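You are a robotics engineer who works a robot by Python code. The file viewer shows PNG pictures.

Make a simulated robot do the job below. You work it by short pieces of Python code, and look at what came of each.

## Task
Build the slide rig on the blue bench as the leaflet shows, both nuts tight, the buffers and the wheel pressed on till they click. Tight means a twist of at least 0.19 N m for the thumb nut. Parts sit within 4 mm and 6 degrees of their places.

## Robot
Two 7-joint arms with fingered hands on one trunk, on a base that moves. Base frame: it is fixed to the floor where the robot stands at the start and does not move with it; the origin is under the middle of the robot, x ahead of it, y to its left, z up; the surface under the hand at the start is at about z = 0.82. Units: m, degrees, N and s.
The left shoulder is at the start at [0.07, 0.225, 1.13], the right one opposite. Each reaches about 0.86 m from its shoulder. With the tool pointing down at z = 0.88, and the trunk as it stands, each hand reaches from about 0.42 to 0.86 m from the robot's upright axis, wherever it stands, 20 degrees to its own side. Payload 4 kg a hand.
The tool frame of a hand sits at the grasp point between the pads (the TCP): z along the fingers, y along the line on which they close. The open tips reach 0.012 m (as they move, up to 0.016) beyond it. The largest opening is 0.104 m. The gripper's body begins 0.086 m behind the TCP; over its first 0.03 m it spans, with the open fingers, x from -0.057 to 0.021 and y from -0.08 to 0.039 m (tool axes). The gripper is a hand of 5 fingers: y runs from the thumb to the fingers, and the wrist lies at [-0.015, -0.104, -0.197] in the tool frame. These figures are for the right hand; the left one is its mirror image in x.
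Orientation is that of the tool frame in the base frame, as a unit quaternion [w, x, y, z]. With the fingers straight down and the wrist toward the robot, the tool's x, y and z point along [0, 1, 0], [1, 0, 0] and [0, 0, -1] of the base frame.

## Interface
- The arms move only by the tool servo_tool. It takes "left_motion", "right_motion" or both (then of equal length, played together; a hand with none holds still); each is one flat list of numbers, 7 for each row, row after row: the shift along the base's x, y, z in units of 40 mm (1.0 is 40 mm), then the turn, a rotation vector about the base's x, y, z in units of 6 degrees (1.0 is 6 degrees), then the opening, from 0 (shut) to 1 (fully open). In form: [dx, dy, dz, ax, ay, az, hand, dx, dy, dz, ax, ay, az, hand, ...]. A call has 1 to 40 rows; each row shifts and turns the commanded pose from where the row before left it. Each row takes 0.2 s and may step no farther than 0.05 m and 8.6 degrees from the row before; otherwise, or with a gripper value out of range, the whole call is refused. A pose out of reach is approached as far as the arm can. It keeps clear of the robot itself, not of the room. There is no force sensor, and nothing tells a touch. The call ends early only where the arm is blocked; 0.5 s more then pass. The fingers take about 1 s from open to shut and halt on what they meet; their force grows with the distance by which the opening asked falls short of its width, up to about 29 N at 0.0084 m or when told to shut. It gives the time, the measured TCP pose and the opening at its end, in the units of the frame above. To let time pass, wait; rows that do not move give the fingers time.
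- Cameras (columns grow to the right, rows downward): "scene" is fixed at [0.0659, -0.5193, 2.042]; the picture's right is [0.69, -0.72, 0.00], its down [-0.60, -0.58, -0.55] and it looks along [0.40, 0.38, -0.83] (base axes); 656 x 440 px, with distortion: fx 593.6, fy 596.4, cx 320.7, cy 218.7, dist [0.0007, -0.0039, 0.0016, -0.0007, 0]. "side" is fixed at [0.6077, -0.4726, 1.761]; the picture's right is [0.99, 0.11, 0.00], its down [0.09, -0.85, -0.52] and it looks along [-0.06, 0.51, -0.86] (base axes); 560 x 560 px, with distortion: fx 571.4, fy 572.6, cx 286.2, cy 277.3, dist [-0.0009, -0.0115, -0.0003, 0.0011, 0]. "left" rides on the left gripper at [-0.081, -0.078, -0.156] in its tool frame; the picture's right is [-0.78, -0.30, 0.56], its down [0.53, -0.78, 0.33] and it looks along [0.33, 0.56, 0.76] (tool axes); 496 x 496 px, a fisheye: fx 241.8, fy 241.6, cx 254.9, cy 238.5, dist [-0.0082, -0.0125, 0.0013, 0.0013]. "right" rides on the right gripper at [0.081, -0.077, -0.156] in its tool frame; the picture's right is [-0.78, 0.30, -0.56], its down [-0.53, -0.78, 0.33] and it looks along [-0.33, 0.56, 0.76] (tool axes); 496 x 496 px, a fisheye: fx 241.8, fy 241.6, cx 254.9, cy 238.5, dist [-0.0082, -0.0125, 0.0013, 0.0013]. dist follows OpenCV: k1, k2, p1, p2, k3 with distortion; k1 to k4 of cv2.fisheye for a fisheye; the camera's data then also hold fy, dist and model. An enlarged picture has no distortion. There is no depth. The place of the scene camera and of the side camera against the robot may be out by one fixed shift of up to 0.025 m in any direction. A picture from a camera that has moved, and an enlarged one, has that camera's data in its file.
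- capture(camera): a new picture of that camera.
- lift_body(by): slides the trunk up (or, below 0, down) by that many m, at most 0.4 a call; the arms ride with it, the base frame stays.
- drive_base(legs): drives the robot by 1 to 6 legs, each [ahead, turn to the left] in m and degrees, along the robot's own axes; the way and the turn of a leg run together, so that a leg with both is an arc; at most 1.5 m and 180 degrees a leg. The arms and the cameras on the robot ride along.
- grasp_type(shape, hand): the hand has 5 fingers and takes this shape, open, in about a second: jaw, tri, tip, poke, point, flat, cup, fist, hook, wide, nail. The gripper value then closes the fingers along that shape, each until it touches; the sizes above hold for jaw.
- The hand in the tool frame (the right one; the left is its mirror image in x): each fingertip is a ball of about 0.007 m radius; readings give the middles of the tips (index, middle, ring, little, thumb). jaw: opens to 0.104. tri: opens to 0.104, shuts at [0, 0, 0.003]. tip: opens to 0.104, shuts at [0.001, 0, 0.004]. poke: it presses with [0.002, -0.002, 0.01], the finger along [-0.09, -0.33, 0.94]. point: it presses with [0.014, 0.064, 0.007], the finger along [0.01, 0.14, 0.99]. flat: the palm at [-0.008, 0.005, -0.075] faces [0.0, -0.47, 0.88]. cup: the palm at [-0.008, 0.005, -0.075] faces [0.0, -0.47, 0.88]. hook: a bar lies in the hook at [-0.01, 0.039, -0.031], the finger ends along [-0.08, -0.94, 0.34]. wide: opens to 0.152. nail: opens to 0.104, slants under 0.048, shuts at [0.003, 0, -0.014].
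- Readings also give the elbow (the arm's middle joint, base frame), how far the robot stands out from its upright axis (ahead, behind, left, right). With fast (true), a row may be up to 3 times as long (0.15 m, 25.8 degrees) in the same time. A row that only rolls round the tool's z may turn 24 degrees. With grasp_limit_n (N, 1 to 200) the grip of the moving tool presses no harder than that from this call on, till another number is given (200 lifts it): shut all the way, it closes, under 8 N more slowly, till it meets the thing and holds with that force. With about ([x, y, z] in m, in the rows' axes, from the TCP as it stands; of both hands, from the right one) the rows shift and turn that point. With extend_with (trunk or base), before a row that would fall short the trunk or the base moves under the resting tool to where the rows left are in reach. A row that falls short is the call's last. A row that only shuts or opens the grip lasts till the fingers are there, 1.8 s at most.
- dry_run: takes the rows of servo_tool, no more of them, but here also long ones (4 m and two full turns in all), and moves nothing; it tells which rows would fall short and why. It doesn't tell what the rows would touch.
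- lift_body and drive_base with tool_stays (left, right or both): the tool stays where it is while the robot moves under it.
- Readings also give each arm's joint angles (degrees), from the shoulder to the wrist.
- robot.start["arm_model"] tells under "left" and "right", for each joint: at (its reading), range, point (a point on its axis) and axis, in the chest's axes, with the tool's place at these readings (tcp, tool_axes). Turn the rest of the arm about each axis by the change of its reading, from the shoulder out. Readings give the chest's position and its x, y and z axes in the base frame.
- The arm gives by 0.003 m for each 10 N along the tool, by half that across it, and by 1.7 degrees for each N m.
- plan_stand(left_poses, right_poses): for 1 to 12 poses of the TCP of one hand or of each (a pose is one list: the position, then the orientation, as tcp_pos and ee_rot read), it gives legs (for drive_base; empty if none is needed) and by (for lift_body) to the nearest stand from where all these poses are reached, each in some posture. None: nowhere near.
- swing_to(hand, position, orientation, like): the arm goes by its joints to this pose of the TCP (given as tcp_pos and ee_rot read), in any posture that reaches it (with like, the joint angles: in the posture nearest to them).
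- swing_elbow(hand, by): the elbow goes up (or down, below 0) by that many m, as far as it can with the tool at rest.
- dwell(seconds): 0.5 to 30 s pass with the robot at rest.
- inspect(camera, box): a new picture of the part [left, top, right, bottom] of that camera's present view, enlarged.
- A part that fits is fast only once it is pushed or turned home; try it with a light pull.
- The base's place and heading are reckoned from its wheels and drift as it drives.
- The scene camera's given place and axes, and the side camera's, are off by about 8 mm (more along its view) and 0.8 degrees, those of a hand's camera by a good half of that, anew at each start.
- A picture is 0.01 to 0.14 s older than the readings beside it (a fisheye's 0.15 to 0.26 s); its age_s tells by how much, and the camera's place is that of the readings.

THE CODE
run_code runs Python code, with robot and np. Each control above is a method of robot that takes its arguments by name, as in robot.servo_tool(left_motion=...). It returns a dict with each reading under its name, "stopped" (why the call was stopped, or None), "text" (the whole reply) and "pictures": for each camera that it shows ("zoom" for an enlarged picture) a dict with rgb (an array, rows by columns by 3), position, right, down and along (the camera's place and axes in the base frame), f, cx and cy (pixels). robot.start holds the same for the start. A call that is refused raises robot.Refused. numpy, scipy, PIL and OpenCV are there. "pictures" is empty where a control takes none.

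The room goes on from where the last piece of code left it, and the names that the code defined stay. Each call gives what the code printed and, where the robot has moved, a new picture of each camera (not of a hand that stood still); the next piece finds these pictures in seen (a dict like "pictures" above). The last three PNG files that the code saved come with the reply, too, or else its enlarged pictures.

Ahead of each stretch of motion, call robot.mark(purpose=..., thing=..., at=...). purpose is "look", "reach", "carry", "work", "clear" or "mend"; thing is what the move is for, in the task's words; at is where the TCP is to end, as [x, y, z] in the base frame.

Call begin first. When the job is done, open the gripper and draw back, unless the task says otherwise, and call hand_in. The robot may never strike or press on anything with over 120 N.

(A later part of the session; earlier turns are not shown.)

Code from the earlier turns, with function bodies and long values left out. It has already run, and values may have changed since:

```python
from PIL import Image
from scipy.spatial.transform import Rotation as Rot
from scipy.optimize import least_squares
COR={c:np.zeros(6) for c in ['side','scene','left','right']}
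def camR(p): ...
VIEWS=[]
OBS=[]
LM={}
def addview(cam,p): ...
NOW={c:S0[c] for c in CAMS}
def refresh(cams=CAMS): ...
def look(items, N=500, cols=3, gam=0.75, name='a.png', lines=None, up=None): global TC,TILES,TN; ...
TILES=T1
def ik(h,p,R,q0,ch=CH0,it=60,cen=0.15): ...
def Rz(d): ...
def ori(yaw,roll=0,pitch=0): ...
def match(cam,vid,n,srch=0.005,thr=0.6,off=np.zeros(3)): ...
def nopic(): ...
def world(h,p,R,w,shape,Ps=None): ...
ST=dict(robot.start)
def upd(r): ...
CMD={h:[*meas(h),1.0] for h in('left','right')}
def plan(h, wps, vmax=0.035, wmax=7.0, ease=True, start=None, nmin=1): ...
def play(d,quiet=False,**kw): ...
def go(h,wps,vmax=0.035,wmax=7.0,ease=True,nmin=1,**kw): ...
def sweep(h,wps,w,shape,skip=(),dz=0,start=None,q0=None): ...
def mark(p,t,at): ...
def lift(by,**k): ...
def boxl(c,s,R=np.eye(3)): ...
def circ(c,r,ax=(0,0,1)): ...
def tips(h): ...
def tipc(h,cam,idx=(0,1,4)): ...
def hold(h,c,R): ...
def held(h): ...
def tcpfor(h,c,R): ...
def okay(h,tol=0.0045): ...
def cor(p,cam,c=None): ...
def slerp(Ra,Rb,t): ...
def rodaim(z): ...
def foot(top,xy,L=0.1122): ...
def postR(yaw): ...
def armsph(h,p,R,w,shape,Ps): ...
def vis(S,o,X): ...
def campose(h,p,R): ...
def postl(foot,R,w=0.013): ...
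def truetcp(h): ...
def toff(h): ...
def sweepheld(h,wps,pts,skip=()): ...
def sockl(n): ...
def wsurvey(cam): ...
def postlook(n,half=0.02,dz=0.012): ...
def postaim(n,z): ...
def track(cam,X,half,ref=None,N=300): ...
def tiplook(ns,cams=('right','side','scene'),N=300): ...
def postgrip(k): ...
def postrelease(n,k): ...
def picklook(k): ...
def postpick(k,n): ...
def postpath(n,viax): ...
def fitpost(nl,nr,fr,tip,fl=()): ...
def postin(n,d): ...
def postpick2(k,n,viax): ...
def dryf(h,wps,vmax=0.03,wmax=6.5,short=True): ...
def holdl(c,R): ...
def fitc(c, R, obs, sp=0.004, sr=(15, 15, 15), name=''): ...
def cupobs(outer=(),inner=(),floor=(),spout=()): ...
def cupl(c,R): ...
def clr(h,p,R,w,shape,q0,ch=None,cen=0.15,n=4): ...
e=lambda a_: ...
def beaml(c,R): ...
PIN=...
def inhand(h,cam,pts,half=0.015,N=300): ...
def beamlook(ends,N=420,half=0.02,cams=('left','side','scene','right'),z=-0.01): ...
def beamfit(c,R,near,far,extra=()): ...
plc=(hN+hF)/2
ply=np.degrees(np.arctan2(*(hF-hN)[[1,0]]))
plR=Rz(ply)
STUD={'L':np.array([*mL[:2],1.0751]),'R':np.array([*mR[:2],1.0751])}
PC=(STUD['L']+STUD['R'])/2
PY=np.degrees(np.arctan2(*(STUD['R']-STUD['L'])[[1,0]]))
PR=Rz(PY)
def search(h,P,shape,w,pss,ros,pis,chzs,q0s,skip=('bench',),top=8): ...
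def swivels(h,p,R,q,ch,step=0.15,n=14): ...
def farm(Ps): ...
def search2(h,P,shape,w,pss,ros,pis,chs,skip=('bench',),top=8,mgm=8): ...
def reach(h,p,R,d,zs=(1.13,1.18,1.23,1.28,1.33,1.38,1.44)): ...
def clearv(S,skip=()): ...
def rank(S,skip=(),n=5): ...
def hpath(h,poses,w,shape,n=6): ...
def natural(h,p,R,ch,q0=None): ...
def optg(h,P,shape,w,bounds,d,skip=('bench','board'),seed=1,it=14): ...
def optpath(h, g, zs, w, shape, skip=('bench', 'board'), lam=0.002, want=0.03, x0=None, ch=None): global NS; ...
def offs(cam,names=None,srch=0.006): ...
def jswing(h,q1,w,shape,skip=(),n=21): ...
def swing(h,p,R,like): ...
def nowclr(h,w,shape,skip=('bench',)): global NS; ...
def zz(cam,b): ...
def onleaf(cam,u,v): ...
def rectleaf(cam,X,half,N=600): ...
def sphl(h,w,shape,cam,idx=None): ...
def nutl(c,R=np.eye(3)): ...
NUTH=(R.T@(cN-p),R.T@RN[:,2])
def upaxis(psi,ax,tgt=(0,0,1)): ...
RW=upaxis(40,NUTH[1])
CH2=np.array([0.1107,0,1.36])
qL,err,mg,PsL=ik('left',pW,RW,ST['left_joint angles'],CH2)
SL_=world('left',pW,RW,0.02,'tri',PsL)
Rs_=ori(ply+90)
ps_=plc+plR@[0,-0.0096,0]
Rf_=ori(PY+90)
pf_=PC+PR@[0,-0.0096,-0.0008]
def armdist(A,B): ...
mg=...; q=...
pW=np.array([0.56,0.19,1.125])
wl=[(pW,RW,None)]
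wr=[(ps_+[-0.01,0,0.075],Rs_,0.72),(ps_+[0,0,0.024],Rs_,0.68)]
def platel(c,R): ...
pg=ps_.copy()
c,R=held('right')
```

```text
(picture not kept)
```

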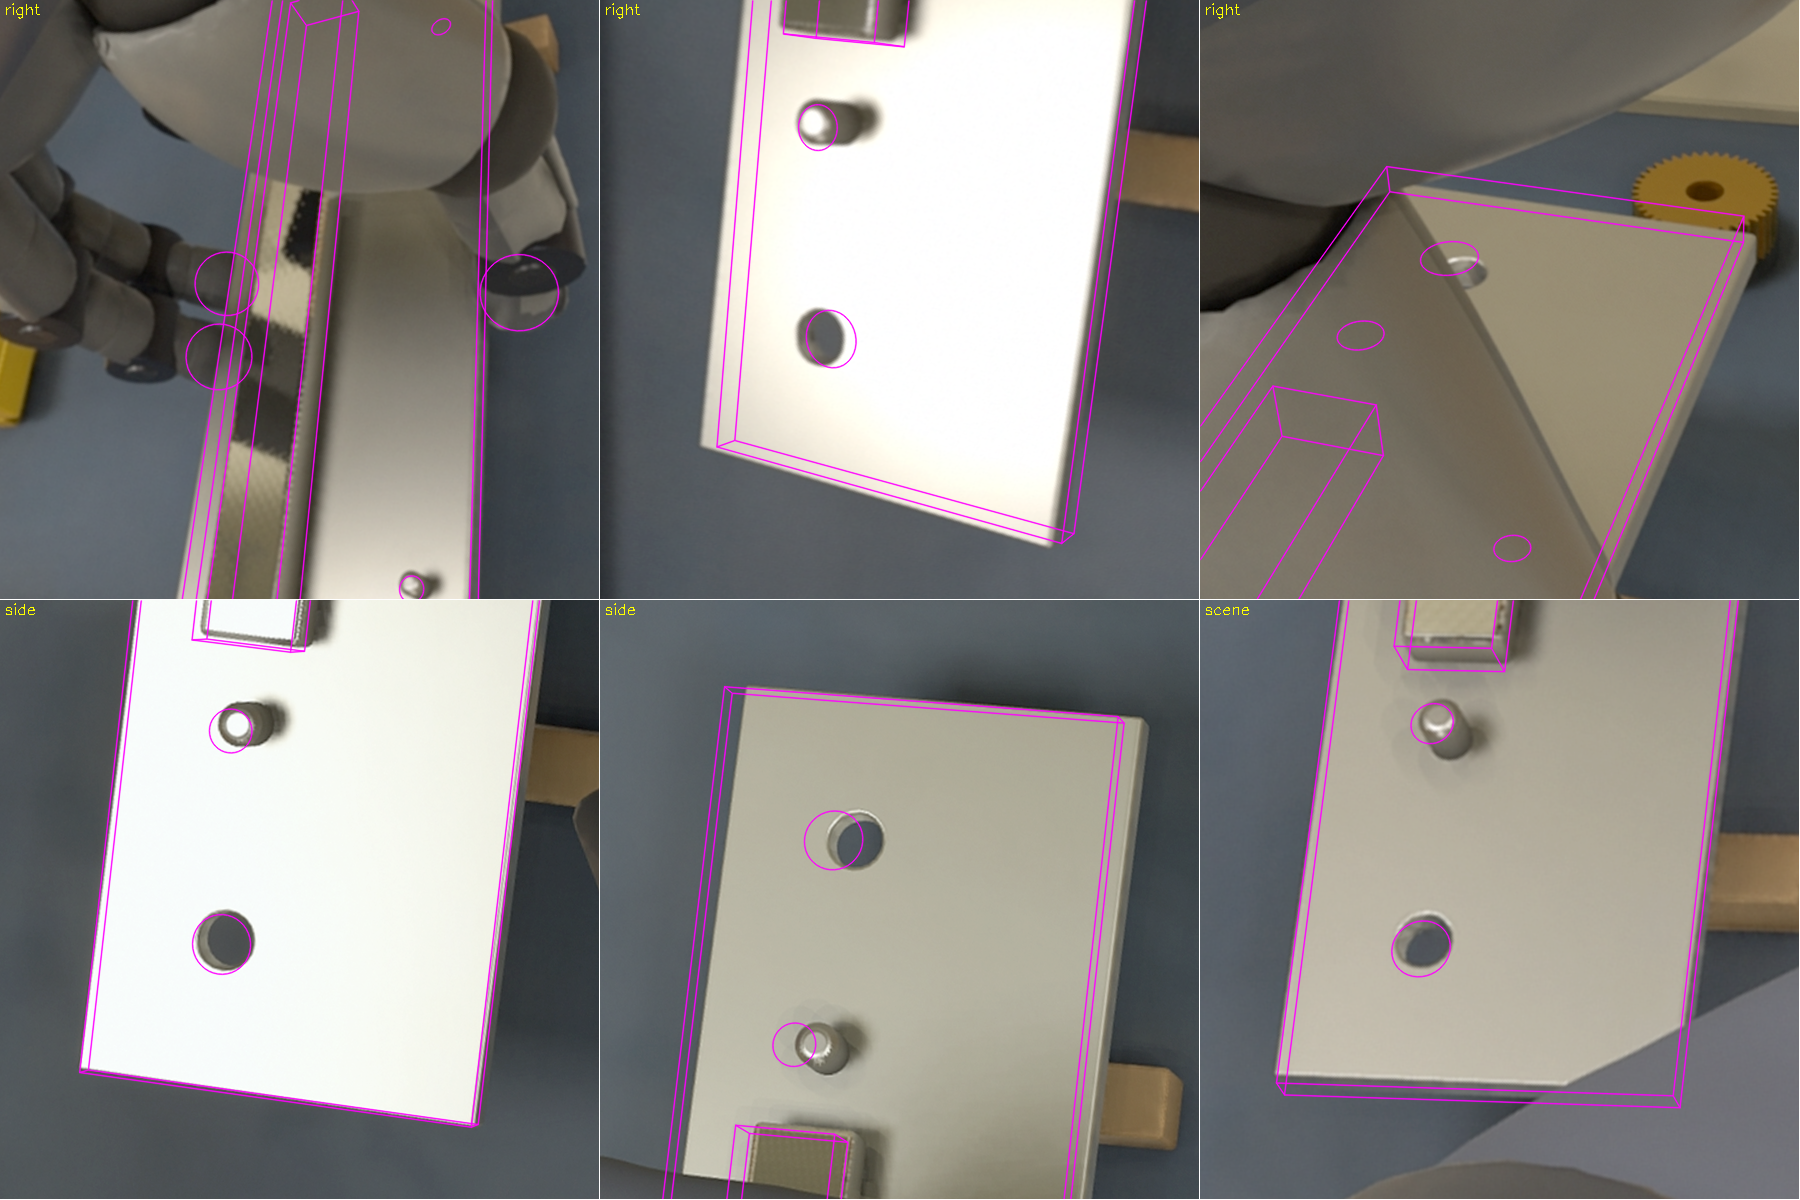

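```python
hl_,hr_=(-0.1123,0,0),(0.1123,0,0)
c2,R2=fitc(c,R,[((821,337),hl_),((1460,271),hr_),((226,940),hl_),((856,840),hr_),((1424,939),hl_),((701,445),(-0.132,0.0175,0)),((1052,546),(-0.132,-0.0367,0)),((1757,236),(0.132,-0.0367,0))],sp=0.003,sr=(3,3,3))
hold('right',c2,R2)
pts=[[x,y,0,0.01] for x in np.linspace(-0.125,0.125,11) for y in(-0.03,0.011)]
ph,Rh=tcpfor('right',PC+[0,0,0.031],PR)
p0,R0_r=CMD['right'][:2]
wr=[(p0+[-0.005,0,0.12],None,None),(np.array([0.635,-0.25,1.085]),slerp(R0_r,Rh,0.1),None),(np.array([0.57,-0.16,1.112]),slerp(R0_r,Rh,0.5),None),(ph+[0.015,-0.025,0.018],slerp(R0_r,Rh,0.93),None),(ph,Rh,None)]
sweepheld('right',wr,pts,skip=('plate','bench'));sweep('right',wr,0.054,'tri',skip=('plate','bench'));dryf('right',wr)
```

```text
fit [ 0.6641 -0.2543  0.8678] shift [ 0.5 -1.3  0.2] rot [ 0.6  1.4 -0.3] sd [0.1 0.1 0.3] [0.6 0.2 0.1] res [-0.1 -0.2 -0.1  0.  -0.6 -0.2 -0.1  0.7  0.2  0.   0.6  0.1  0.5  0.5  0.3 -0.3 -0.4 -0.2 -0.2 -0.5 -0.1  0.  -0.1  0. ]
held clear (0.0083, 'studR', 19, 52)
sweep right clear (0.0307, 'studR', 12, 13) margin 7 err 0.0 q [  90.   11. -112.  132.   45.  -96.  126.]
21 every row is in reach
at 386 s; pictures: scene, side
```

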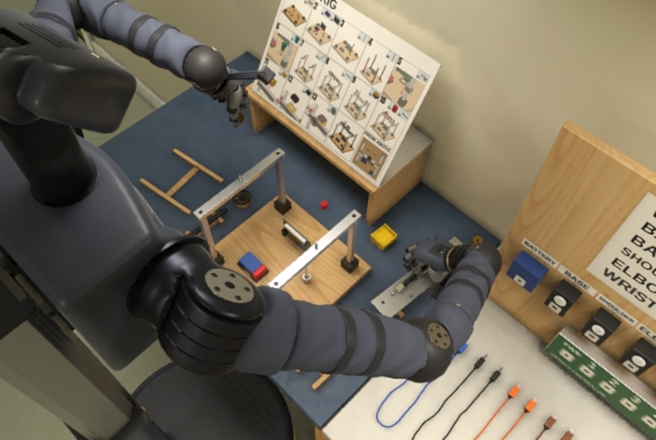

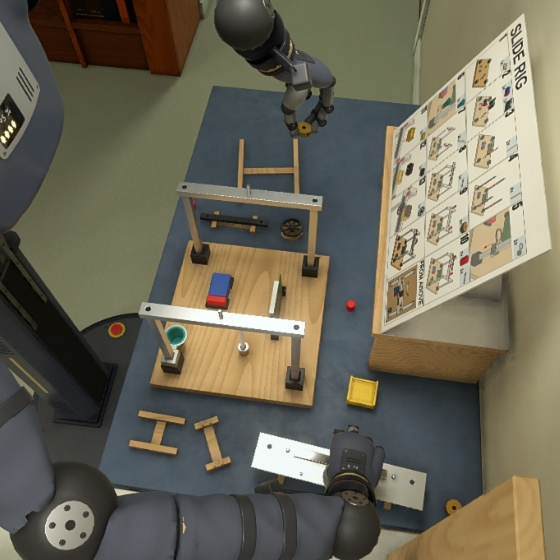

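```python
lift(0.05,tool_stays='left')
ph,Rh=tcpfor('right',PC+[0,0,0.035],PR);p0=CMD['right'][0]
wr=[(p0+[-0.005,0,0.07],None,None),(np.array([0.635,-0.25,1.088]),slerp(R0_r,Rh,0.1),None),(np.array([0.57,-0.16,1.116]),slerp(R0_r,Rh,0.5),None),(ph+[0.015,-0.025,0.016],slerp(R0_r,Rh,0.93),None),(ph,Rh,None)]
if dryf('right',wr): go('right',wr,vmax=0.026,wmax=6)
refresh();nopic();c,R=held('right')
def studl(): return sum([circ(STUD[k],0.003)+[[STUD[k],STUD[k]-[0,0,0.022]]] for k in'LR'],[])
def platelook(c,R,half=0.03,lines=True):
    look([(k,c+R@[s*0.1123,0,-0.006],half) for s in(-1,1) for k in('side','left' if s<0 else 'scene','right')],N=600,lines=platel(c,R)+studl() if lines else None)
platelook(c,R)
```

```text
chest 1.3862 -> 1.4346
20 every row is in reach
t=392.7 right tcp [ 0.4682 -0.0044  1.0913] err mm [-0.1 -0.5  1.2] rot [-0.1  0.3 -0.3] w 0.0485 q [  44   18  -83  128   10 -113   88] chest z 1.4346
at 393 s; pictures: scene, right, side, n.png, a.png
```

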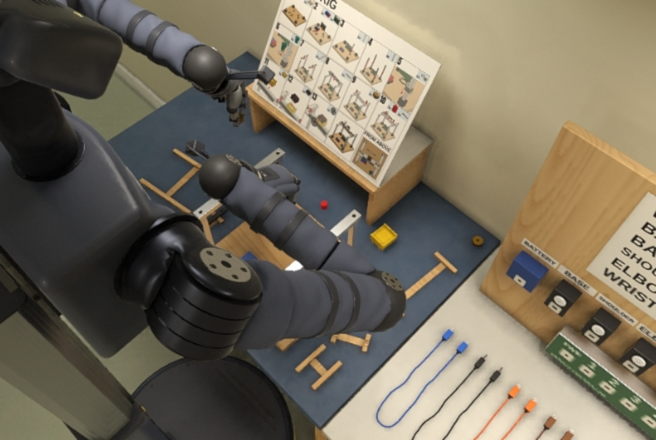

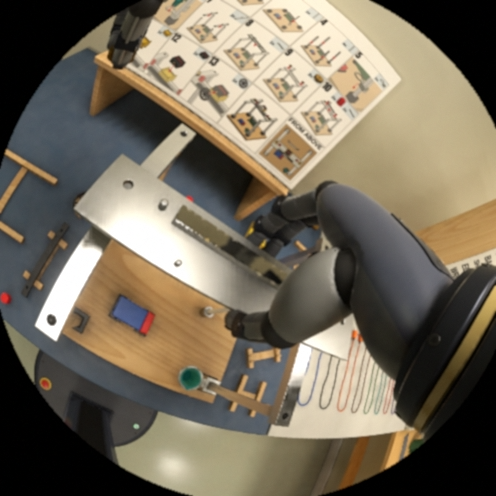

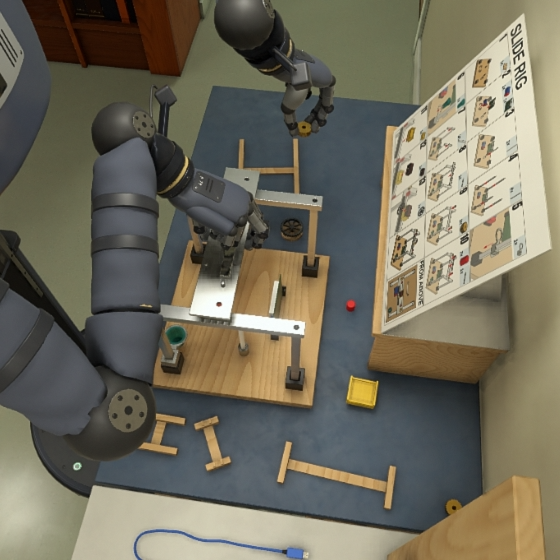

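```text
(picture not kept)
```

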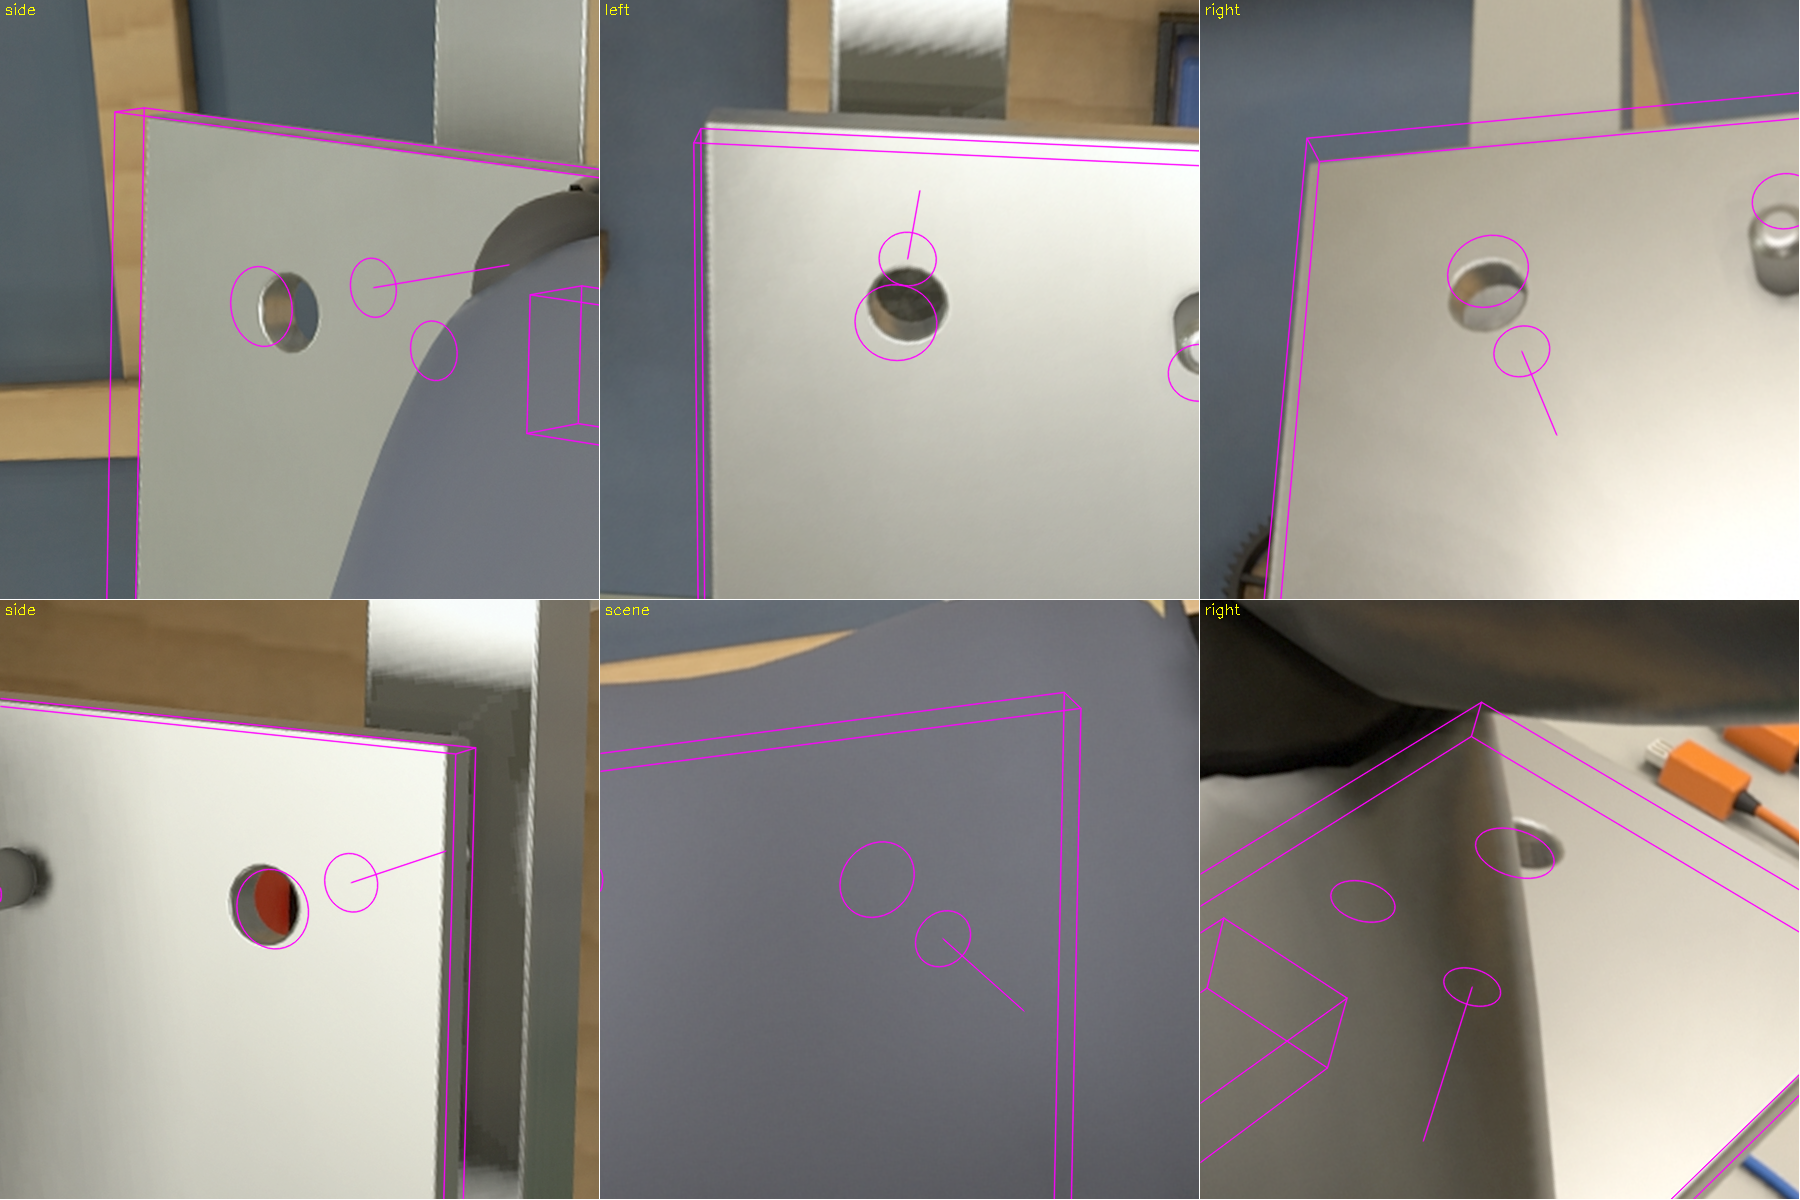

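```python
def resect(cam,extra=(),quiet=True):
    # per-view correction of a hand camera from the landmark patches (+ extra: (X_true, X_seen))
    P=NOW[cam]
    for v in [v for v in VIEWS if v['cam']==cam and v.get('tmp') and np.abs(v['pos']-P['position']).max()<1e-6]: VIEWS[:]=[u for u in VIEWS if u is not v]
    n0=len(OBS);vid=addview(cam,P);M=list(extra)
    for n,L in LM.items():
        if 'T' not in L or L.get('dead'): continue
        m=match(cam,vid,n,0.007,0.75)
        if m is not None and m[1] is not None: M.append((L['X'],L['X']+m[1][0]*L['U']+m[1][1]*L['V']))
    del OBS[n0:];VIEWS.pop();P0=cor(P,cam,COR[cam]);Rc=camR(P0)
    dc=[(Rc.T@(b-P0['position']))/np.linalg.norm(b-P0['position']) for a,b in M];sg=np.array([0.0015]*3+[0.004]*3)
    def res(x):
        Q=cor(P,cam,COR[cam]+x*sg);Rq=camR(Q);o=[]
        for (a,b),d in zip(M,dc): v=Rq.T@(a-Q['position']);o+=list((v-d*(v@d))/0.0003)
        return np.r_[o,x]
    s=least_squares(res,np.zeros(6),loss='soft_l1');VIEWS.append(dict(cam=cam,pos=np.array(P['position'],float),R=camR(P),d=s.x*sg,tmp=True))
    print(cam,'resect n',len(M),'d',(s.x*sg*[1000,1000,1000,57.3,57.3,57.3]).round(2),'rms',round(float(np.sqrt(np.mean(s.fun[:-6]**2))*0.3),2) if M else None)
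resect('left');resect('right');nopic();nopic()
platelook(c,R,lines=False);im=np.array(Image.open('a.png'));Image.fromarray(im).save('b.png')
T_keep=TILES
look([('left',PIN['FL'],0.02),('left',PIN['NL'],0.02),('right',PIN['FL'],0.02),('right',PIN['NL'],0.02),('side',PIN['FL'],0.02),('side',PIN['FR'],0.02),('right',PIN['NR'],0.02),('scene',PIN['FR'],0.02)],N=400,cols=4,lines=sum([circ(PIN[k],0.004) for k in PIN],[]))
print(PIN);TILES=T_keep;TN=600;TC=3
```

```text
left resect n 11 d [-0.74  1.69  0.15 -0.01  0.09 -0.02] rms 0.09
right resect n 13 d [ 1.07  0.54  1.04  0.15 -0.01 -0.3 ] rms 0.09
{'NR': array([ 0.3675, -0.1141,  1.0557]), 'FR': array([ 0.5801, -0.1197,  1.0557]), 'NL': array([0.3734, 0.1102, 1.0558]), 'FL': array([0.5857, 0.1049, 1.056 ])}
at 393 s; pictures: n.png, b.png, a.png
```

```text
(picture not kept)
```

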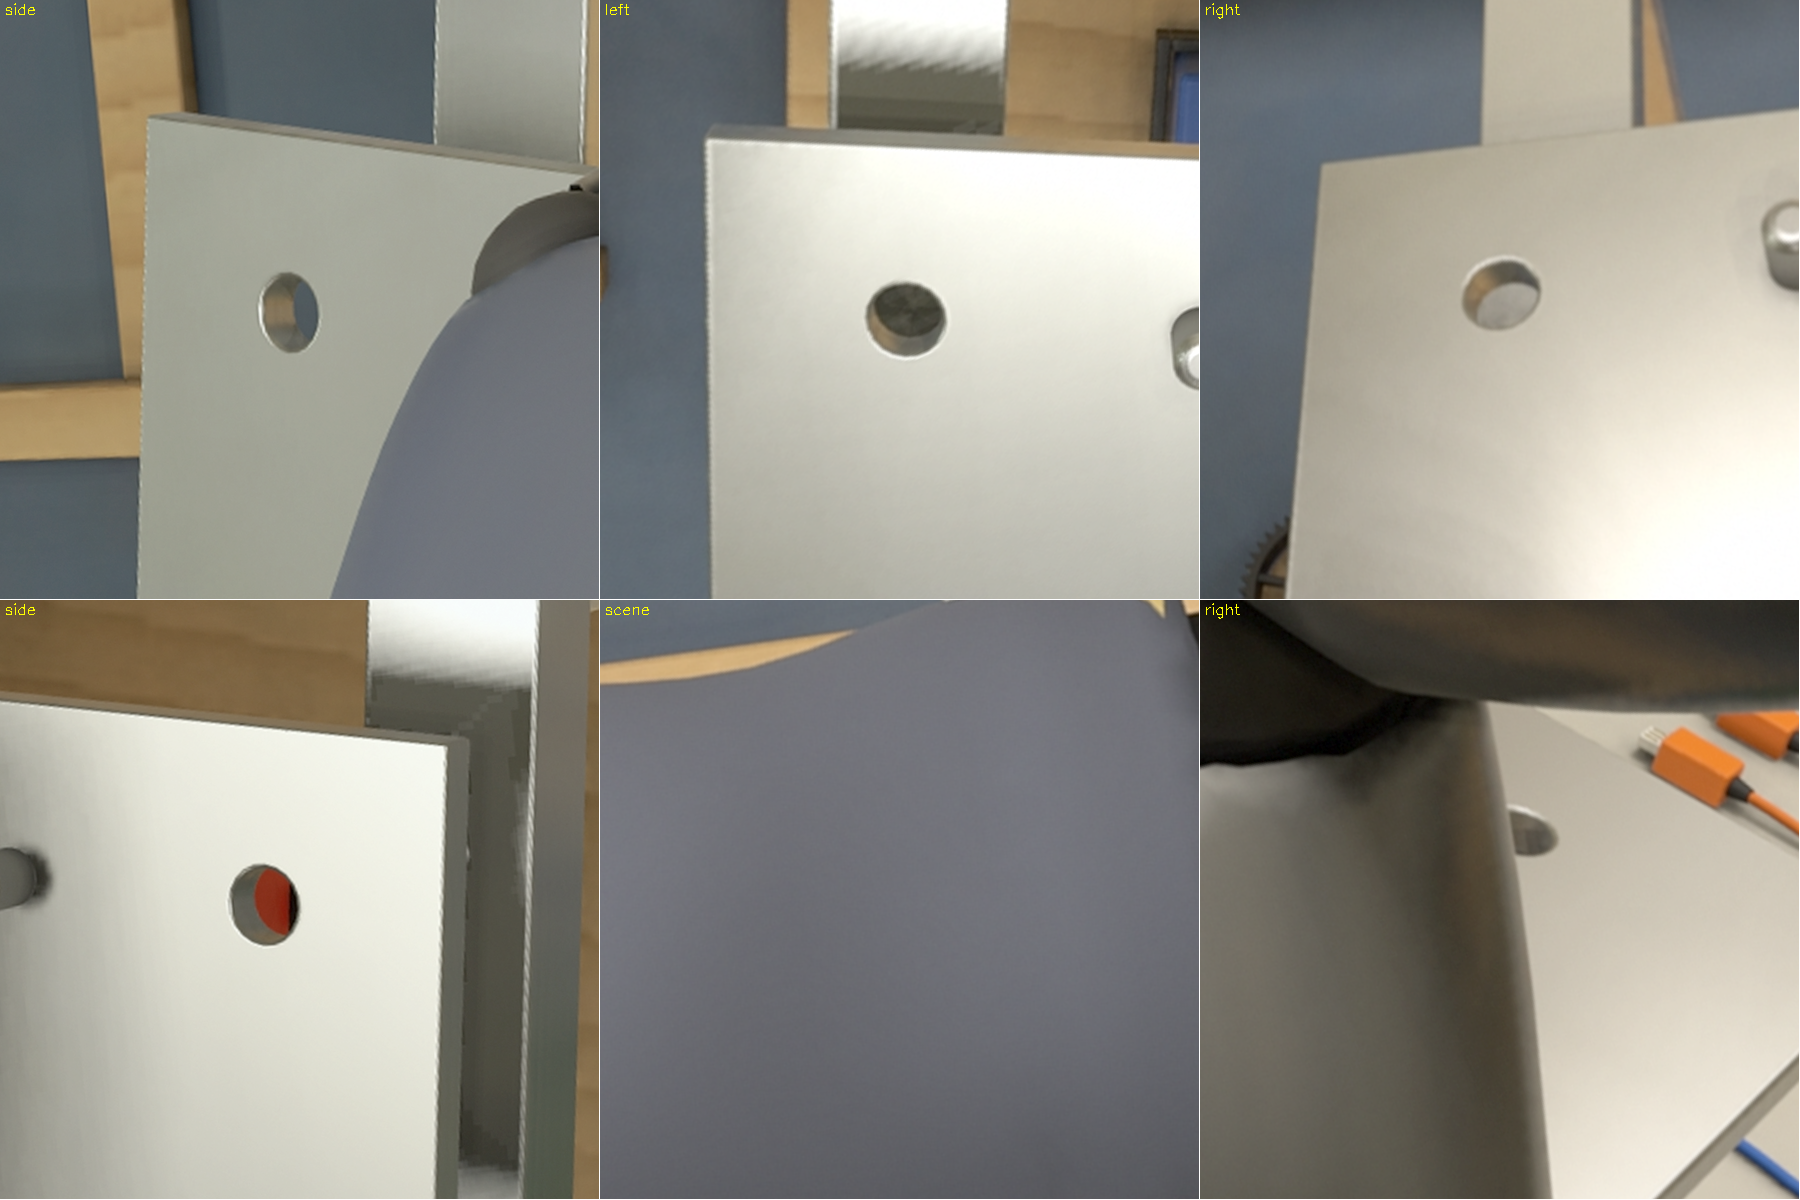

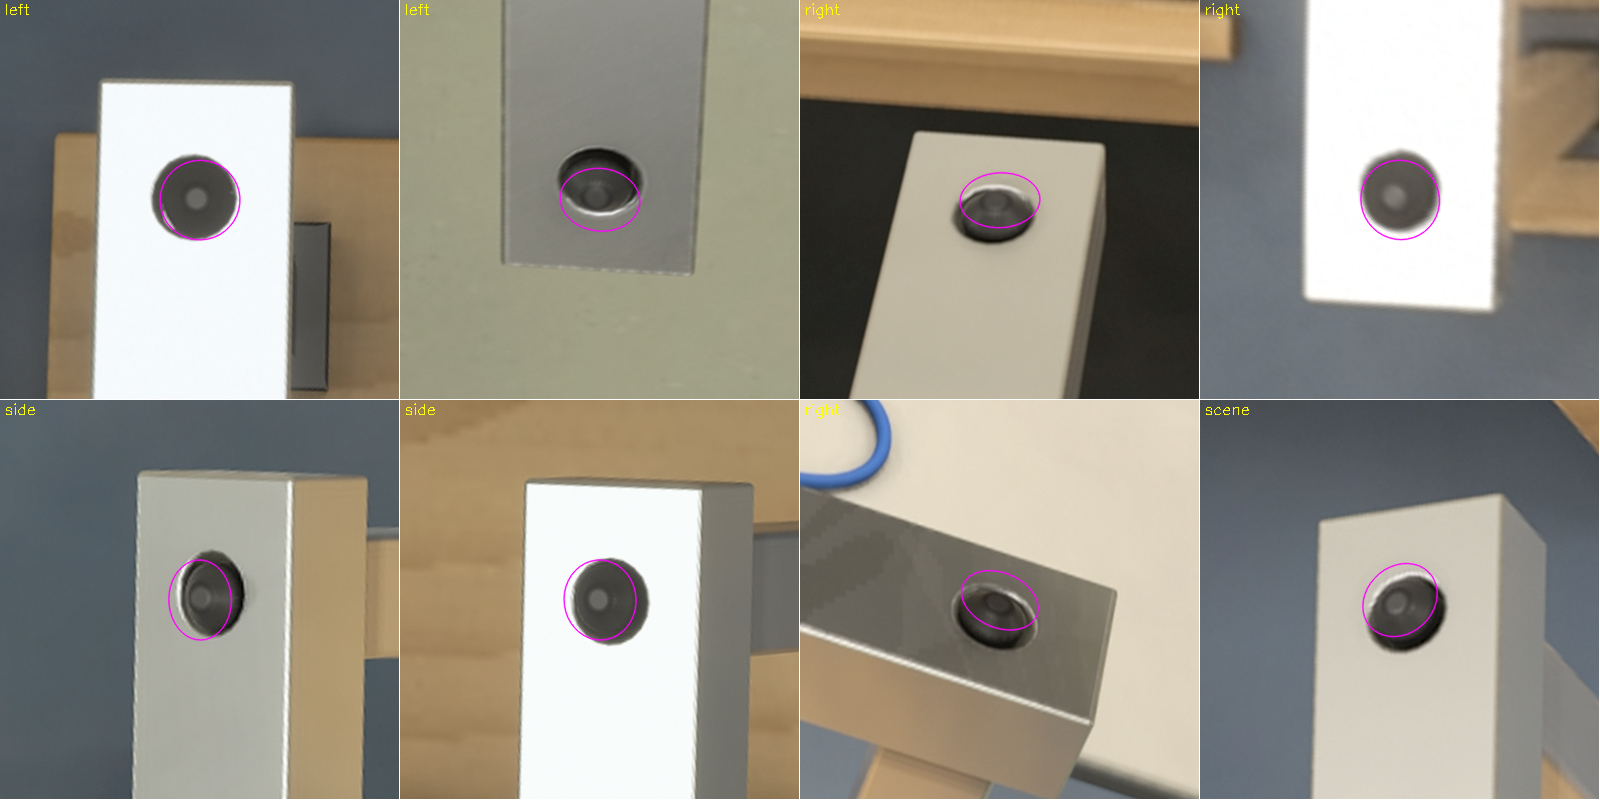

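```python
c2,R2=fitc(c,R,[((289,311),hl_),((906,319),hl_),((1501,292),hl_),((264,904),hr_),((1517,828),hr_),((148,119),(-0.132,0.0175,0)),((707,140),(-0.132,0.0175,0)),((1323,164),(-0.132,0.0175,0)),((447,746),(0.132,0.0175,0)),((435,1190),(0.132,0.0175,0),(0.132,-0.0367,0)),((1690,1188),(0.1,-0.0367,0),(0.132,-0.0367,0)),((1798,1058),(0.1,-0.0367,0),(0.132,-0.0367,0)),((1289,590),(-0.132,0.0175,0),(-0.132,-0.0367,0)),((713,590),(-0.132,0.0175,0),(-0.132,-0.0367,0))],sp=0.003,sr=(3,3,3))
for k,hh in(('L',hl_),('R',hr_)): print(k,((c2+R2@hh-STUD[k])*1000).round(1))
print(R2[:,2]);hold('right',c2,R2)
```

```text
fit [ 0.4765 -0.0053  1.092 ] shift [-0.1 -0.6 -0.6] rot [-1.5 -0.5  0.4] sd [0.1 0.1 0.2] [0.1 0.6 0. ] res [-0.  -0.   0.   0.2  0.1 -0.1 -0.3  0.  -0.1 -0.3 -0.3 -0.1 -0.2 -0.  -0.   0.1  0.3  0.3  0.1  0.2  0.  -0.2  0.1 -0.1 -0.5  0.   0.1  0.4  1.2 -0.1  0.1
 -0.1]
L [-0.9 -0.6 13.9]
R [ 0.6 -0.7 19.8]
[-0.0094  0.0263  0.9996]
at 393 s; pictures: none, as the robot has not moved
```

```python
p,R=tcpfor('right',PC+[0,0,0.0245],PR)
go('right',[(p,R,None)],vmax=0.005,wmax=1,nmin=3)
refresh();resect('right');nopic();nopic();c,R=held('right');platelook(c,R)
```

```text
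t=393.7 right tcp [ 0.4686 -0.0025  1.0795] err mm [ 0.2  0.7 -0.8] rot [-0.2  0.1  0.2] w 0.0485 q [  43   19  -84  128   10 -110   88] chest z 1.4346
right resect n 12 d [ 0.62  1.06 -1.49  0.05  0.15 -0.06] rms 0.09
at 394 s; pictures: scene, right, side, n.png, a.png
```

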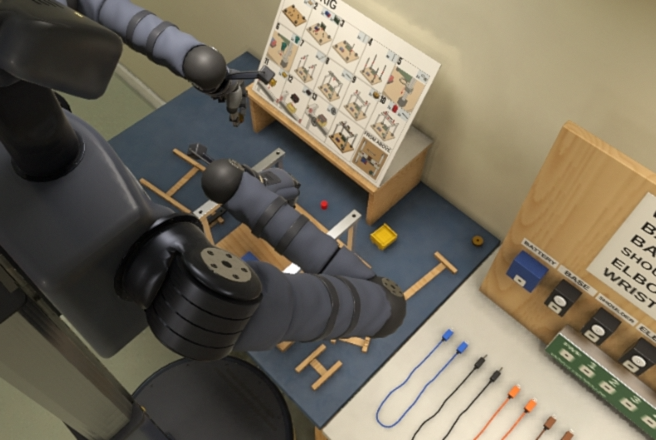

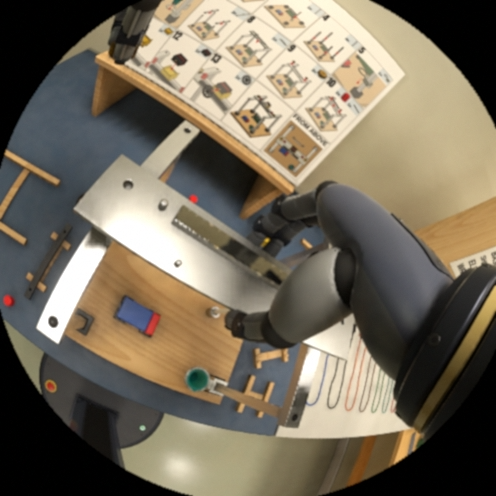

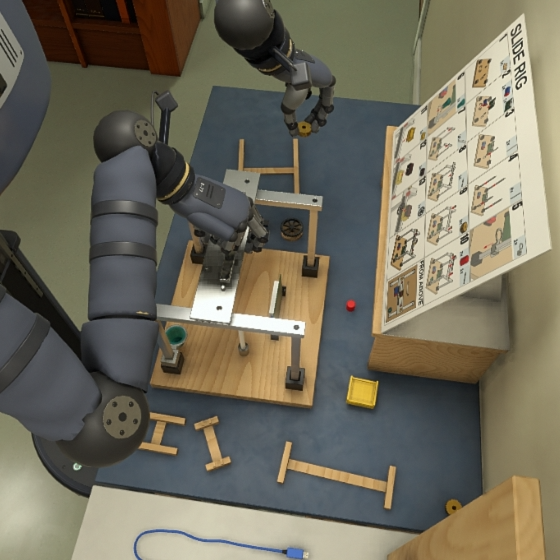

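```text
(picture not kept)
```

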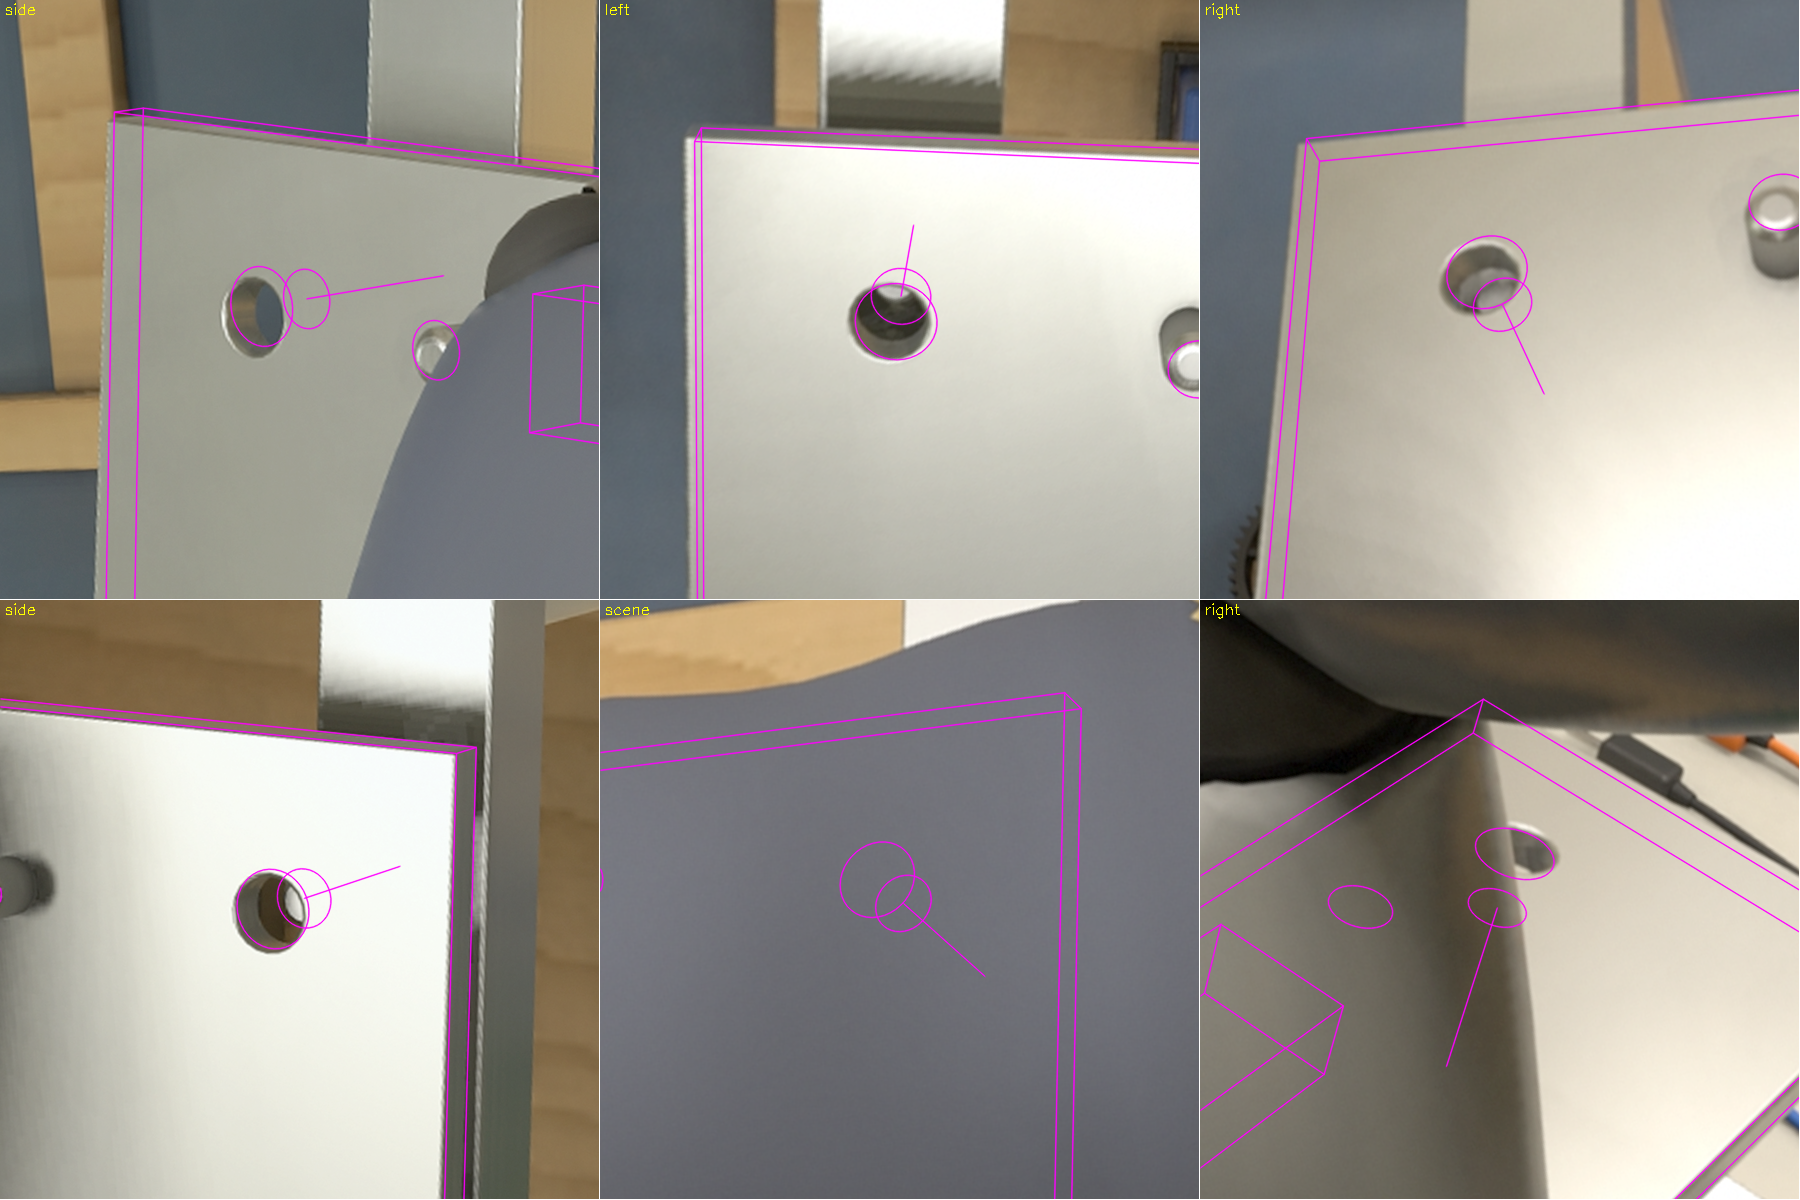

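```python
p,R=CMD['right'][:2]
go('right',[(p+[0.0005,-0.0005,-0.003],Rz(-0.12)@R,None),(p+[0.0005,-0.0005,-0.010],None,None)],vmax=0.003)
refresh();nopic();nopic();c,R=held('right');platelook(c,R)
```

```text
t=395.0 right tcp [ 0.4673 -0.0034  1.0695] err mm [-1.6  0.3 -0.8] rot [-0.2  0.3 -0.2] w 0.0485 q [  42   19  -84  126    8 -109   88] chest z 1.4346
at 395 s; pictures: scene, right, side, n.png, a.png
```

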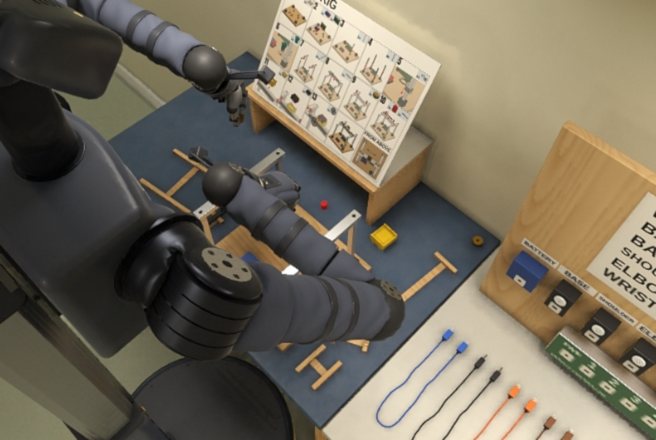

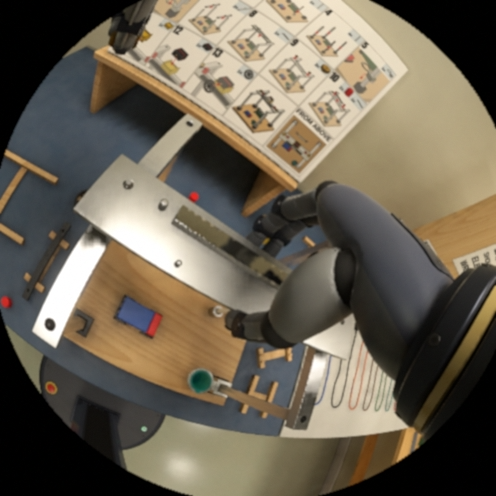

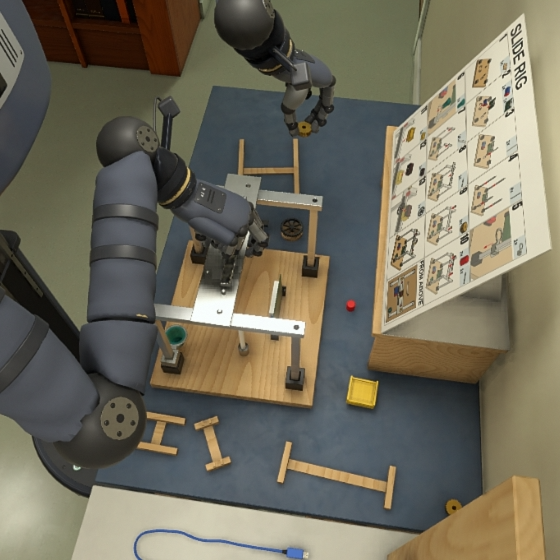

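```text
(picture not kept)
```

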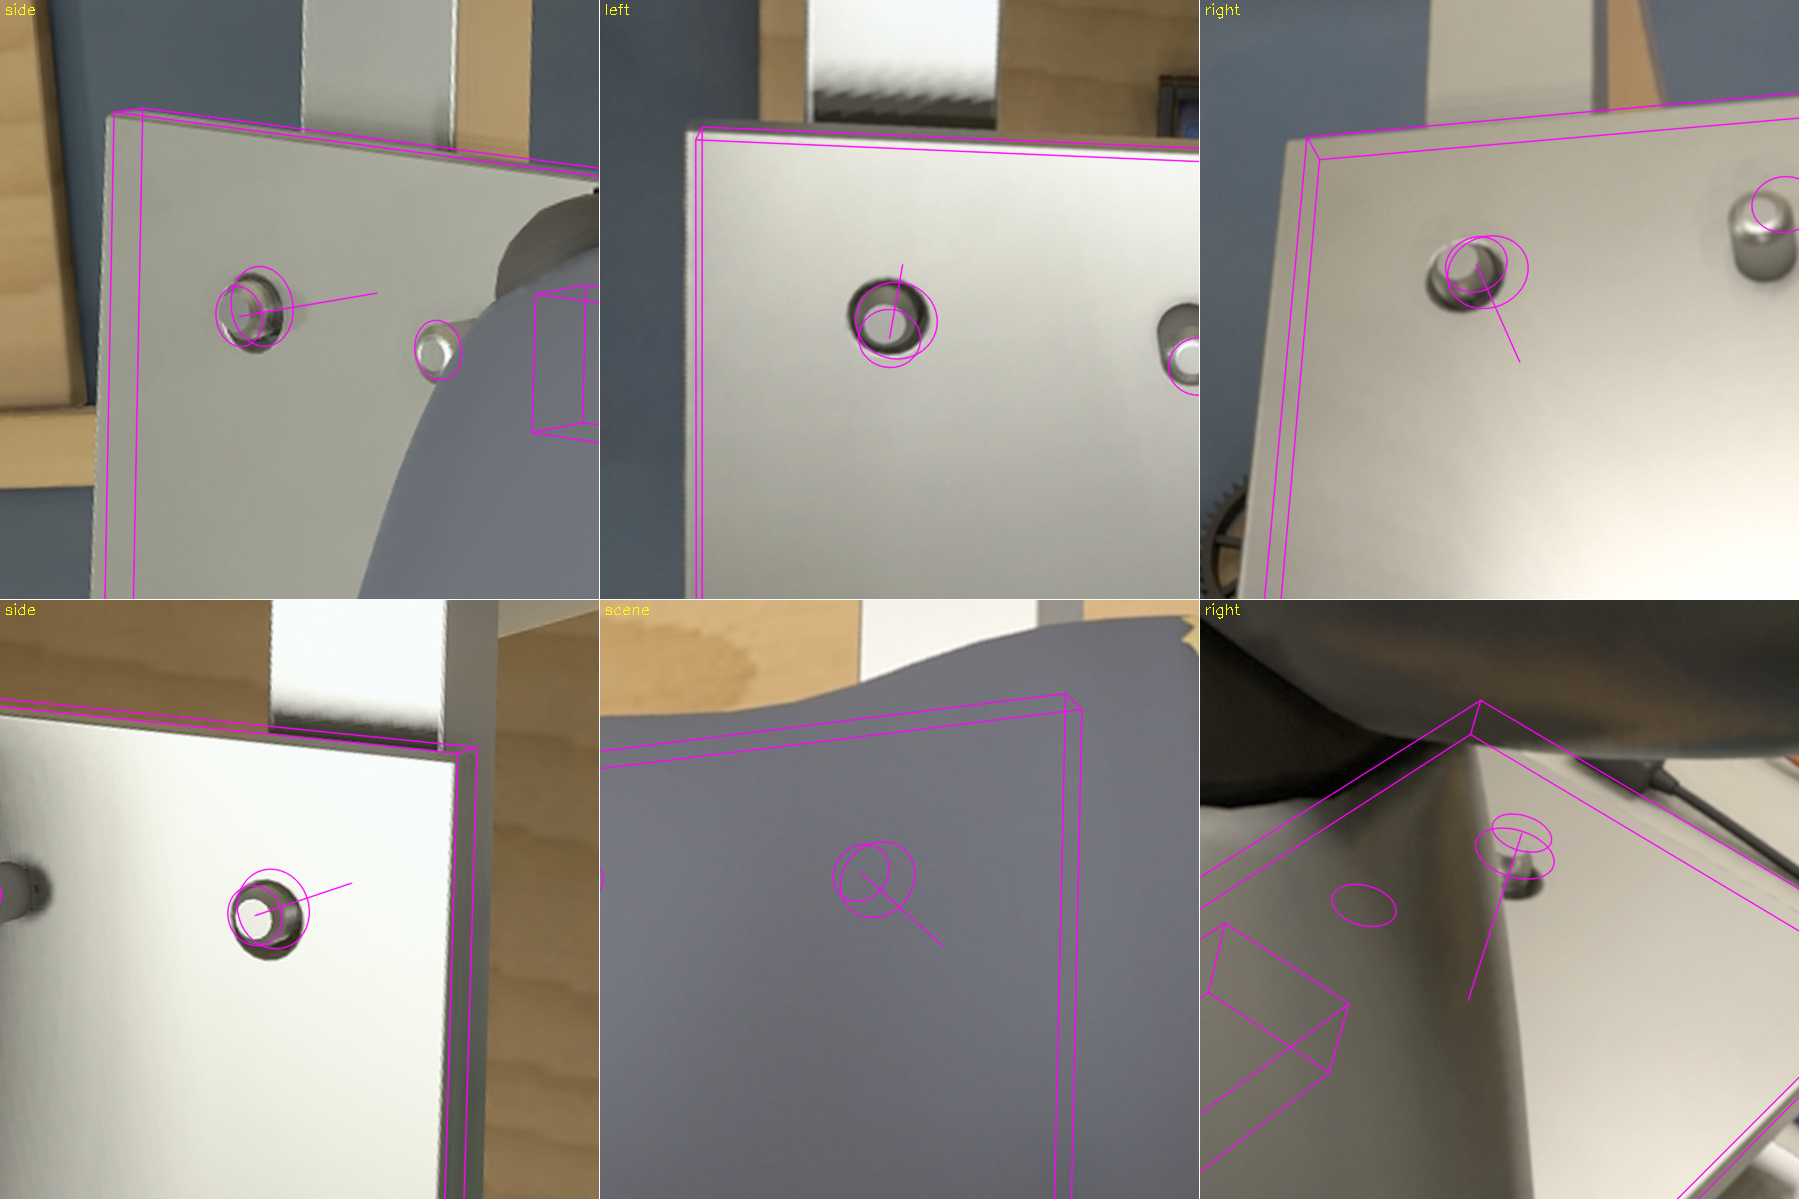

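```python
nowclr('right',0.054,'tri',('bench','plate'))
p,R=CMD['right'][:2]
go('right',[(p+[0.0004,-0.0002,-0.0148],None,None)],vmax=0.004)
refresh();nopic();nopic();platelook(PC,PR)
```

```text
hand [(64, 'studR', 11), (71, 'beamR', 10), (86, 'beamL', 0), (94, 'studL', 1)] forearm [(138, 'psNR', 5), (138, 'beamR', 5)] elbow [0.3943, -0.3114, 1.1962]
t=396.5 right tcp [ 0.4696 -0.0033  1.0585] err mm [0.3 0.6 3. ] rot [-0.2  0.1 -0.2] w 0.0485 q [  41   20  -85  125    7 -107   89] chest z 1.4346
at 397 s; pictures: scene, right, side, n.png, a.png
```

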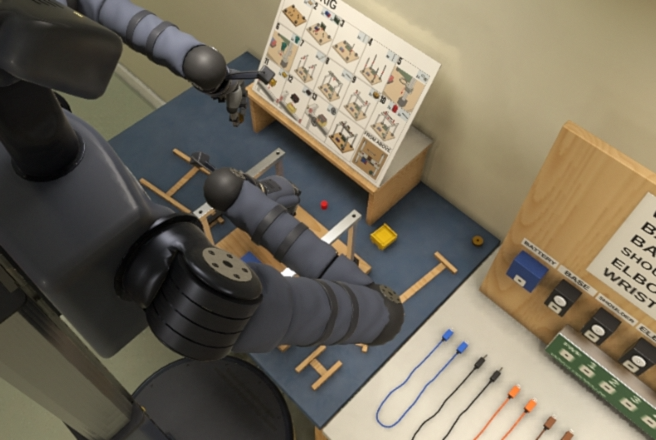

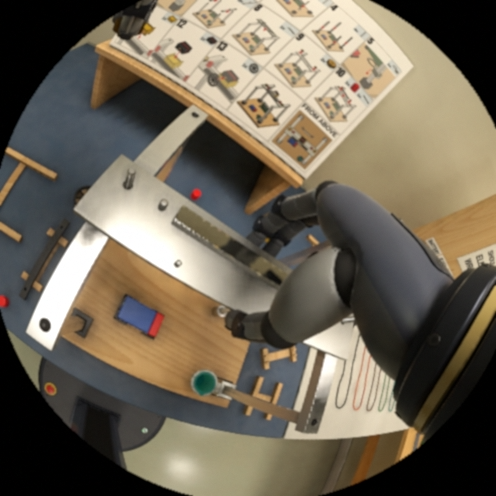

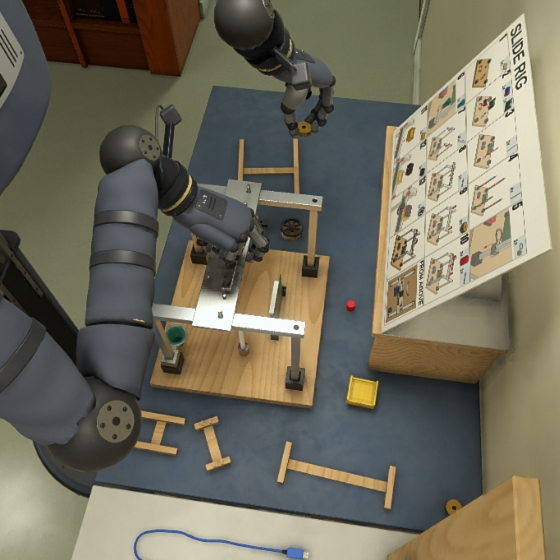

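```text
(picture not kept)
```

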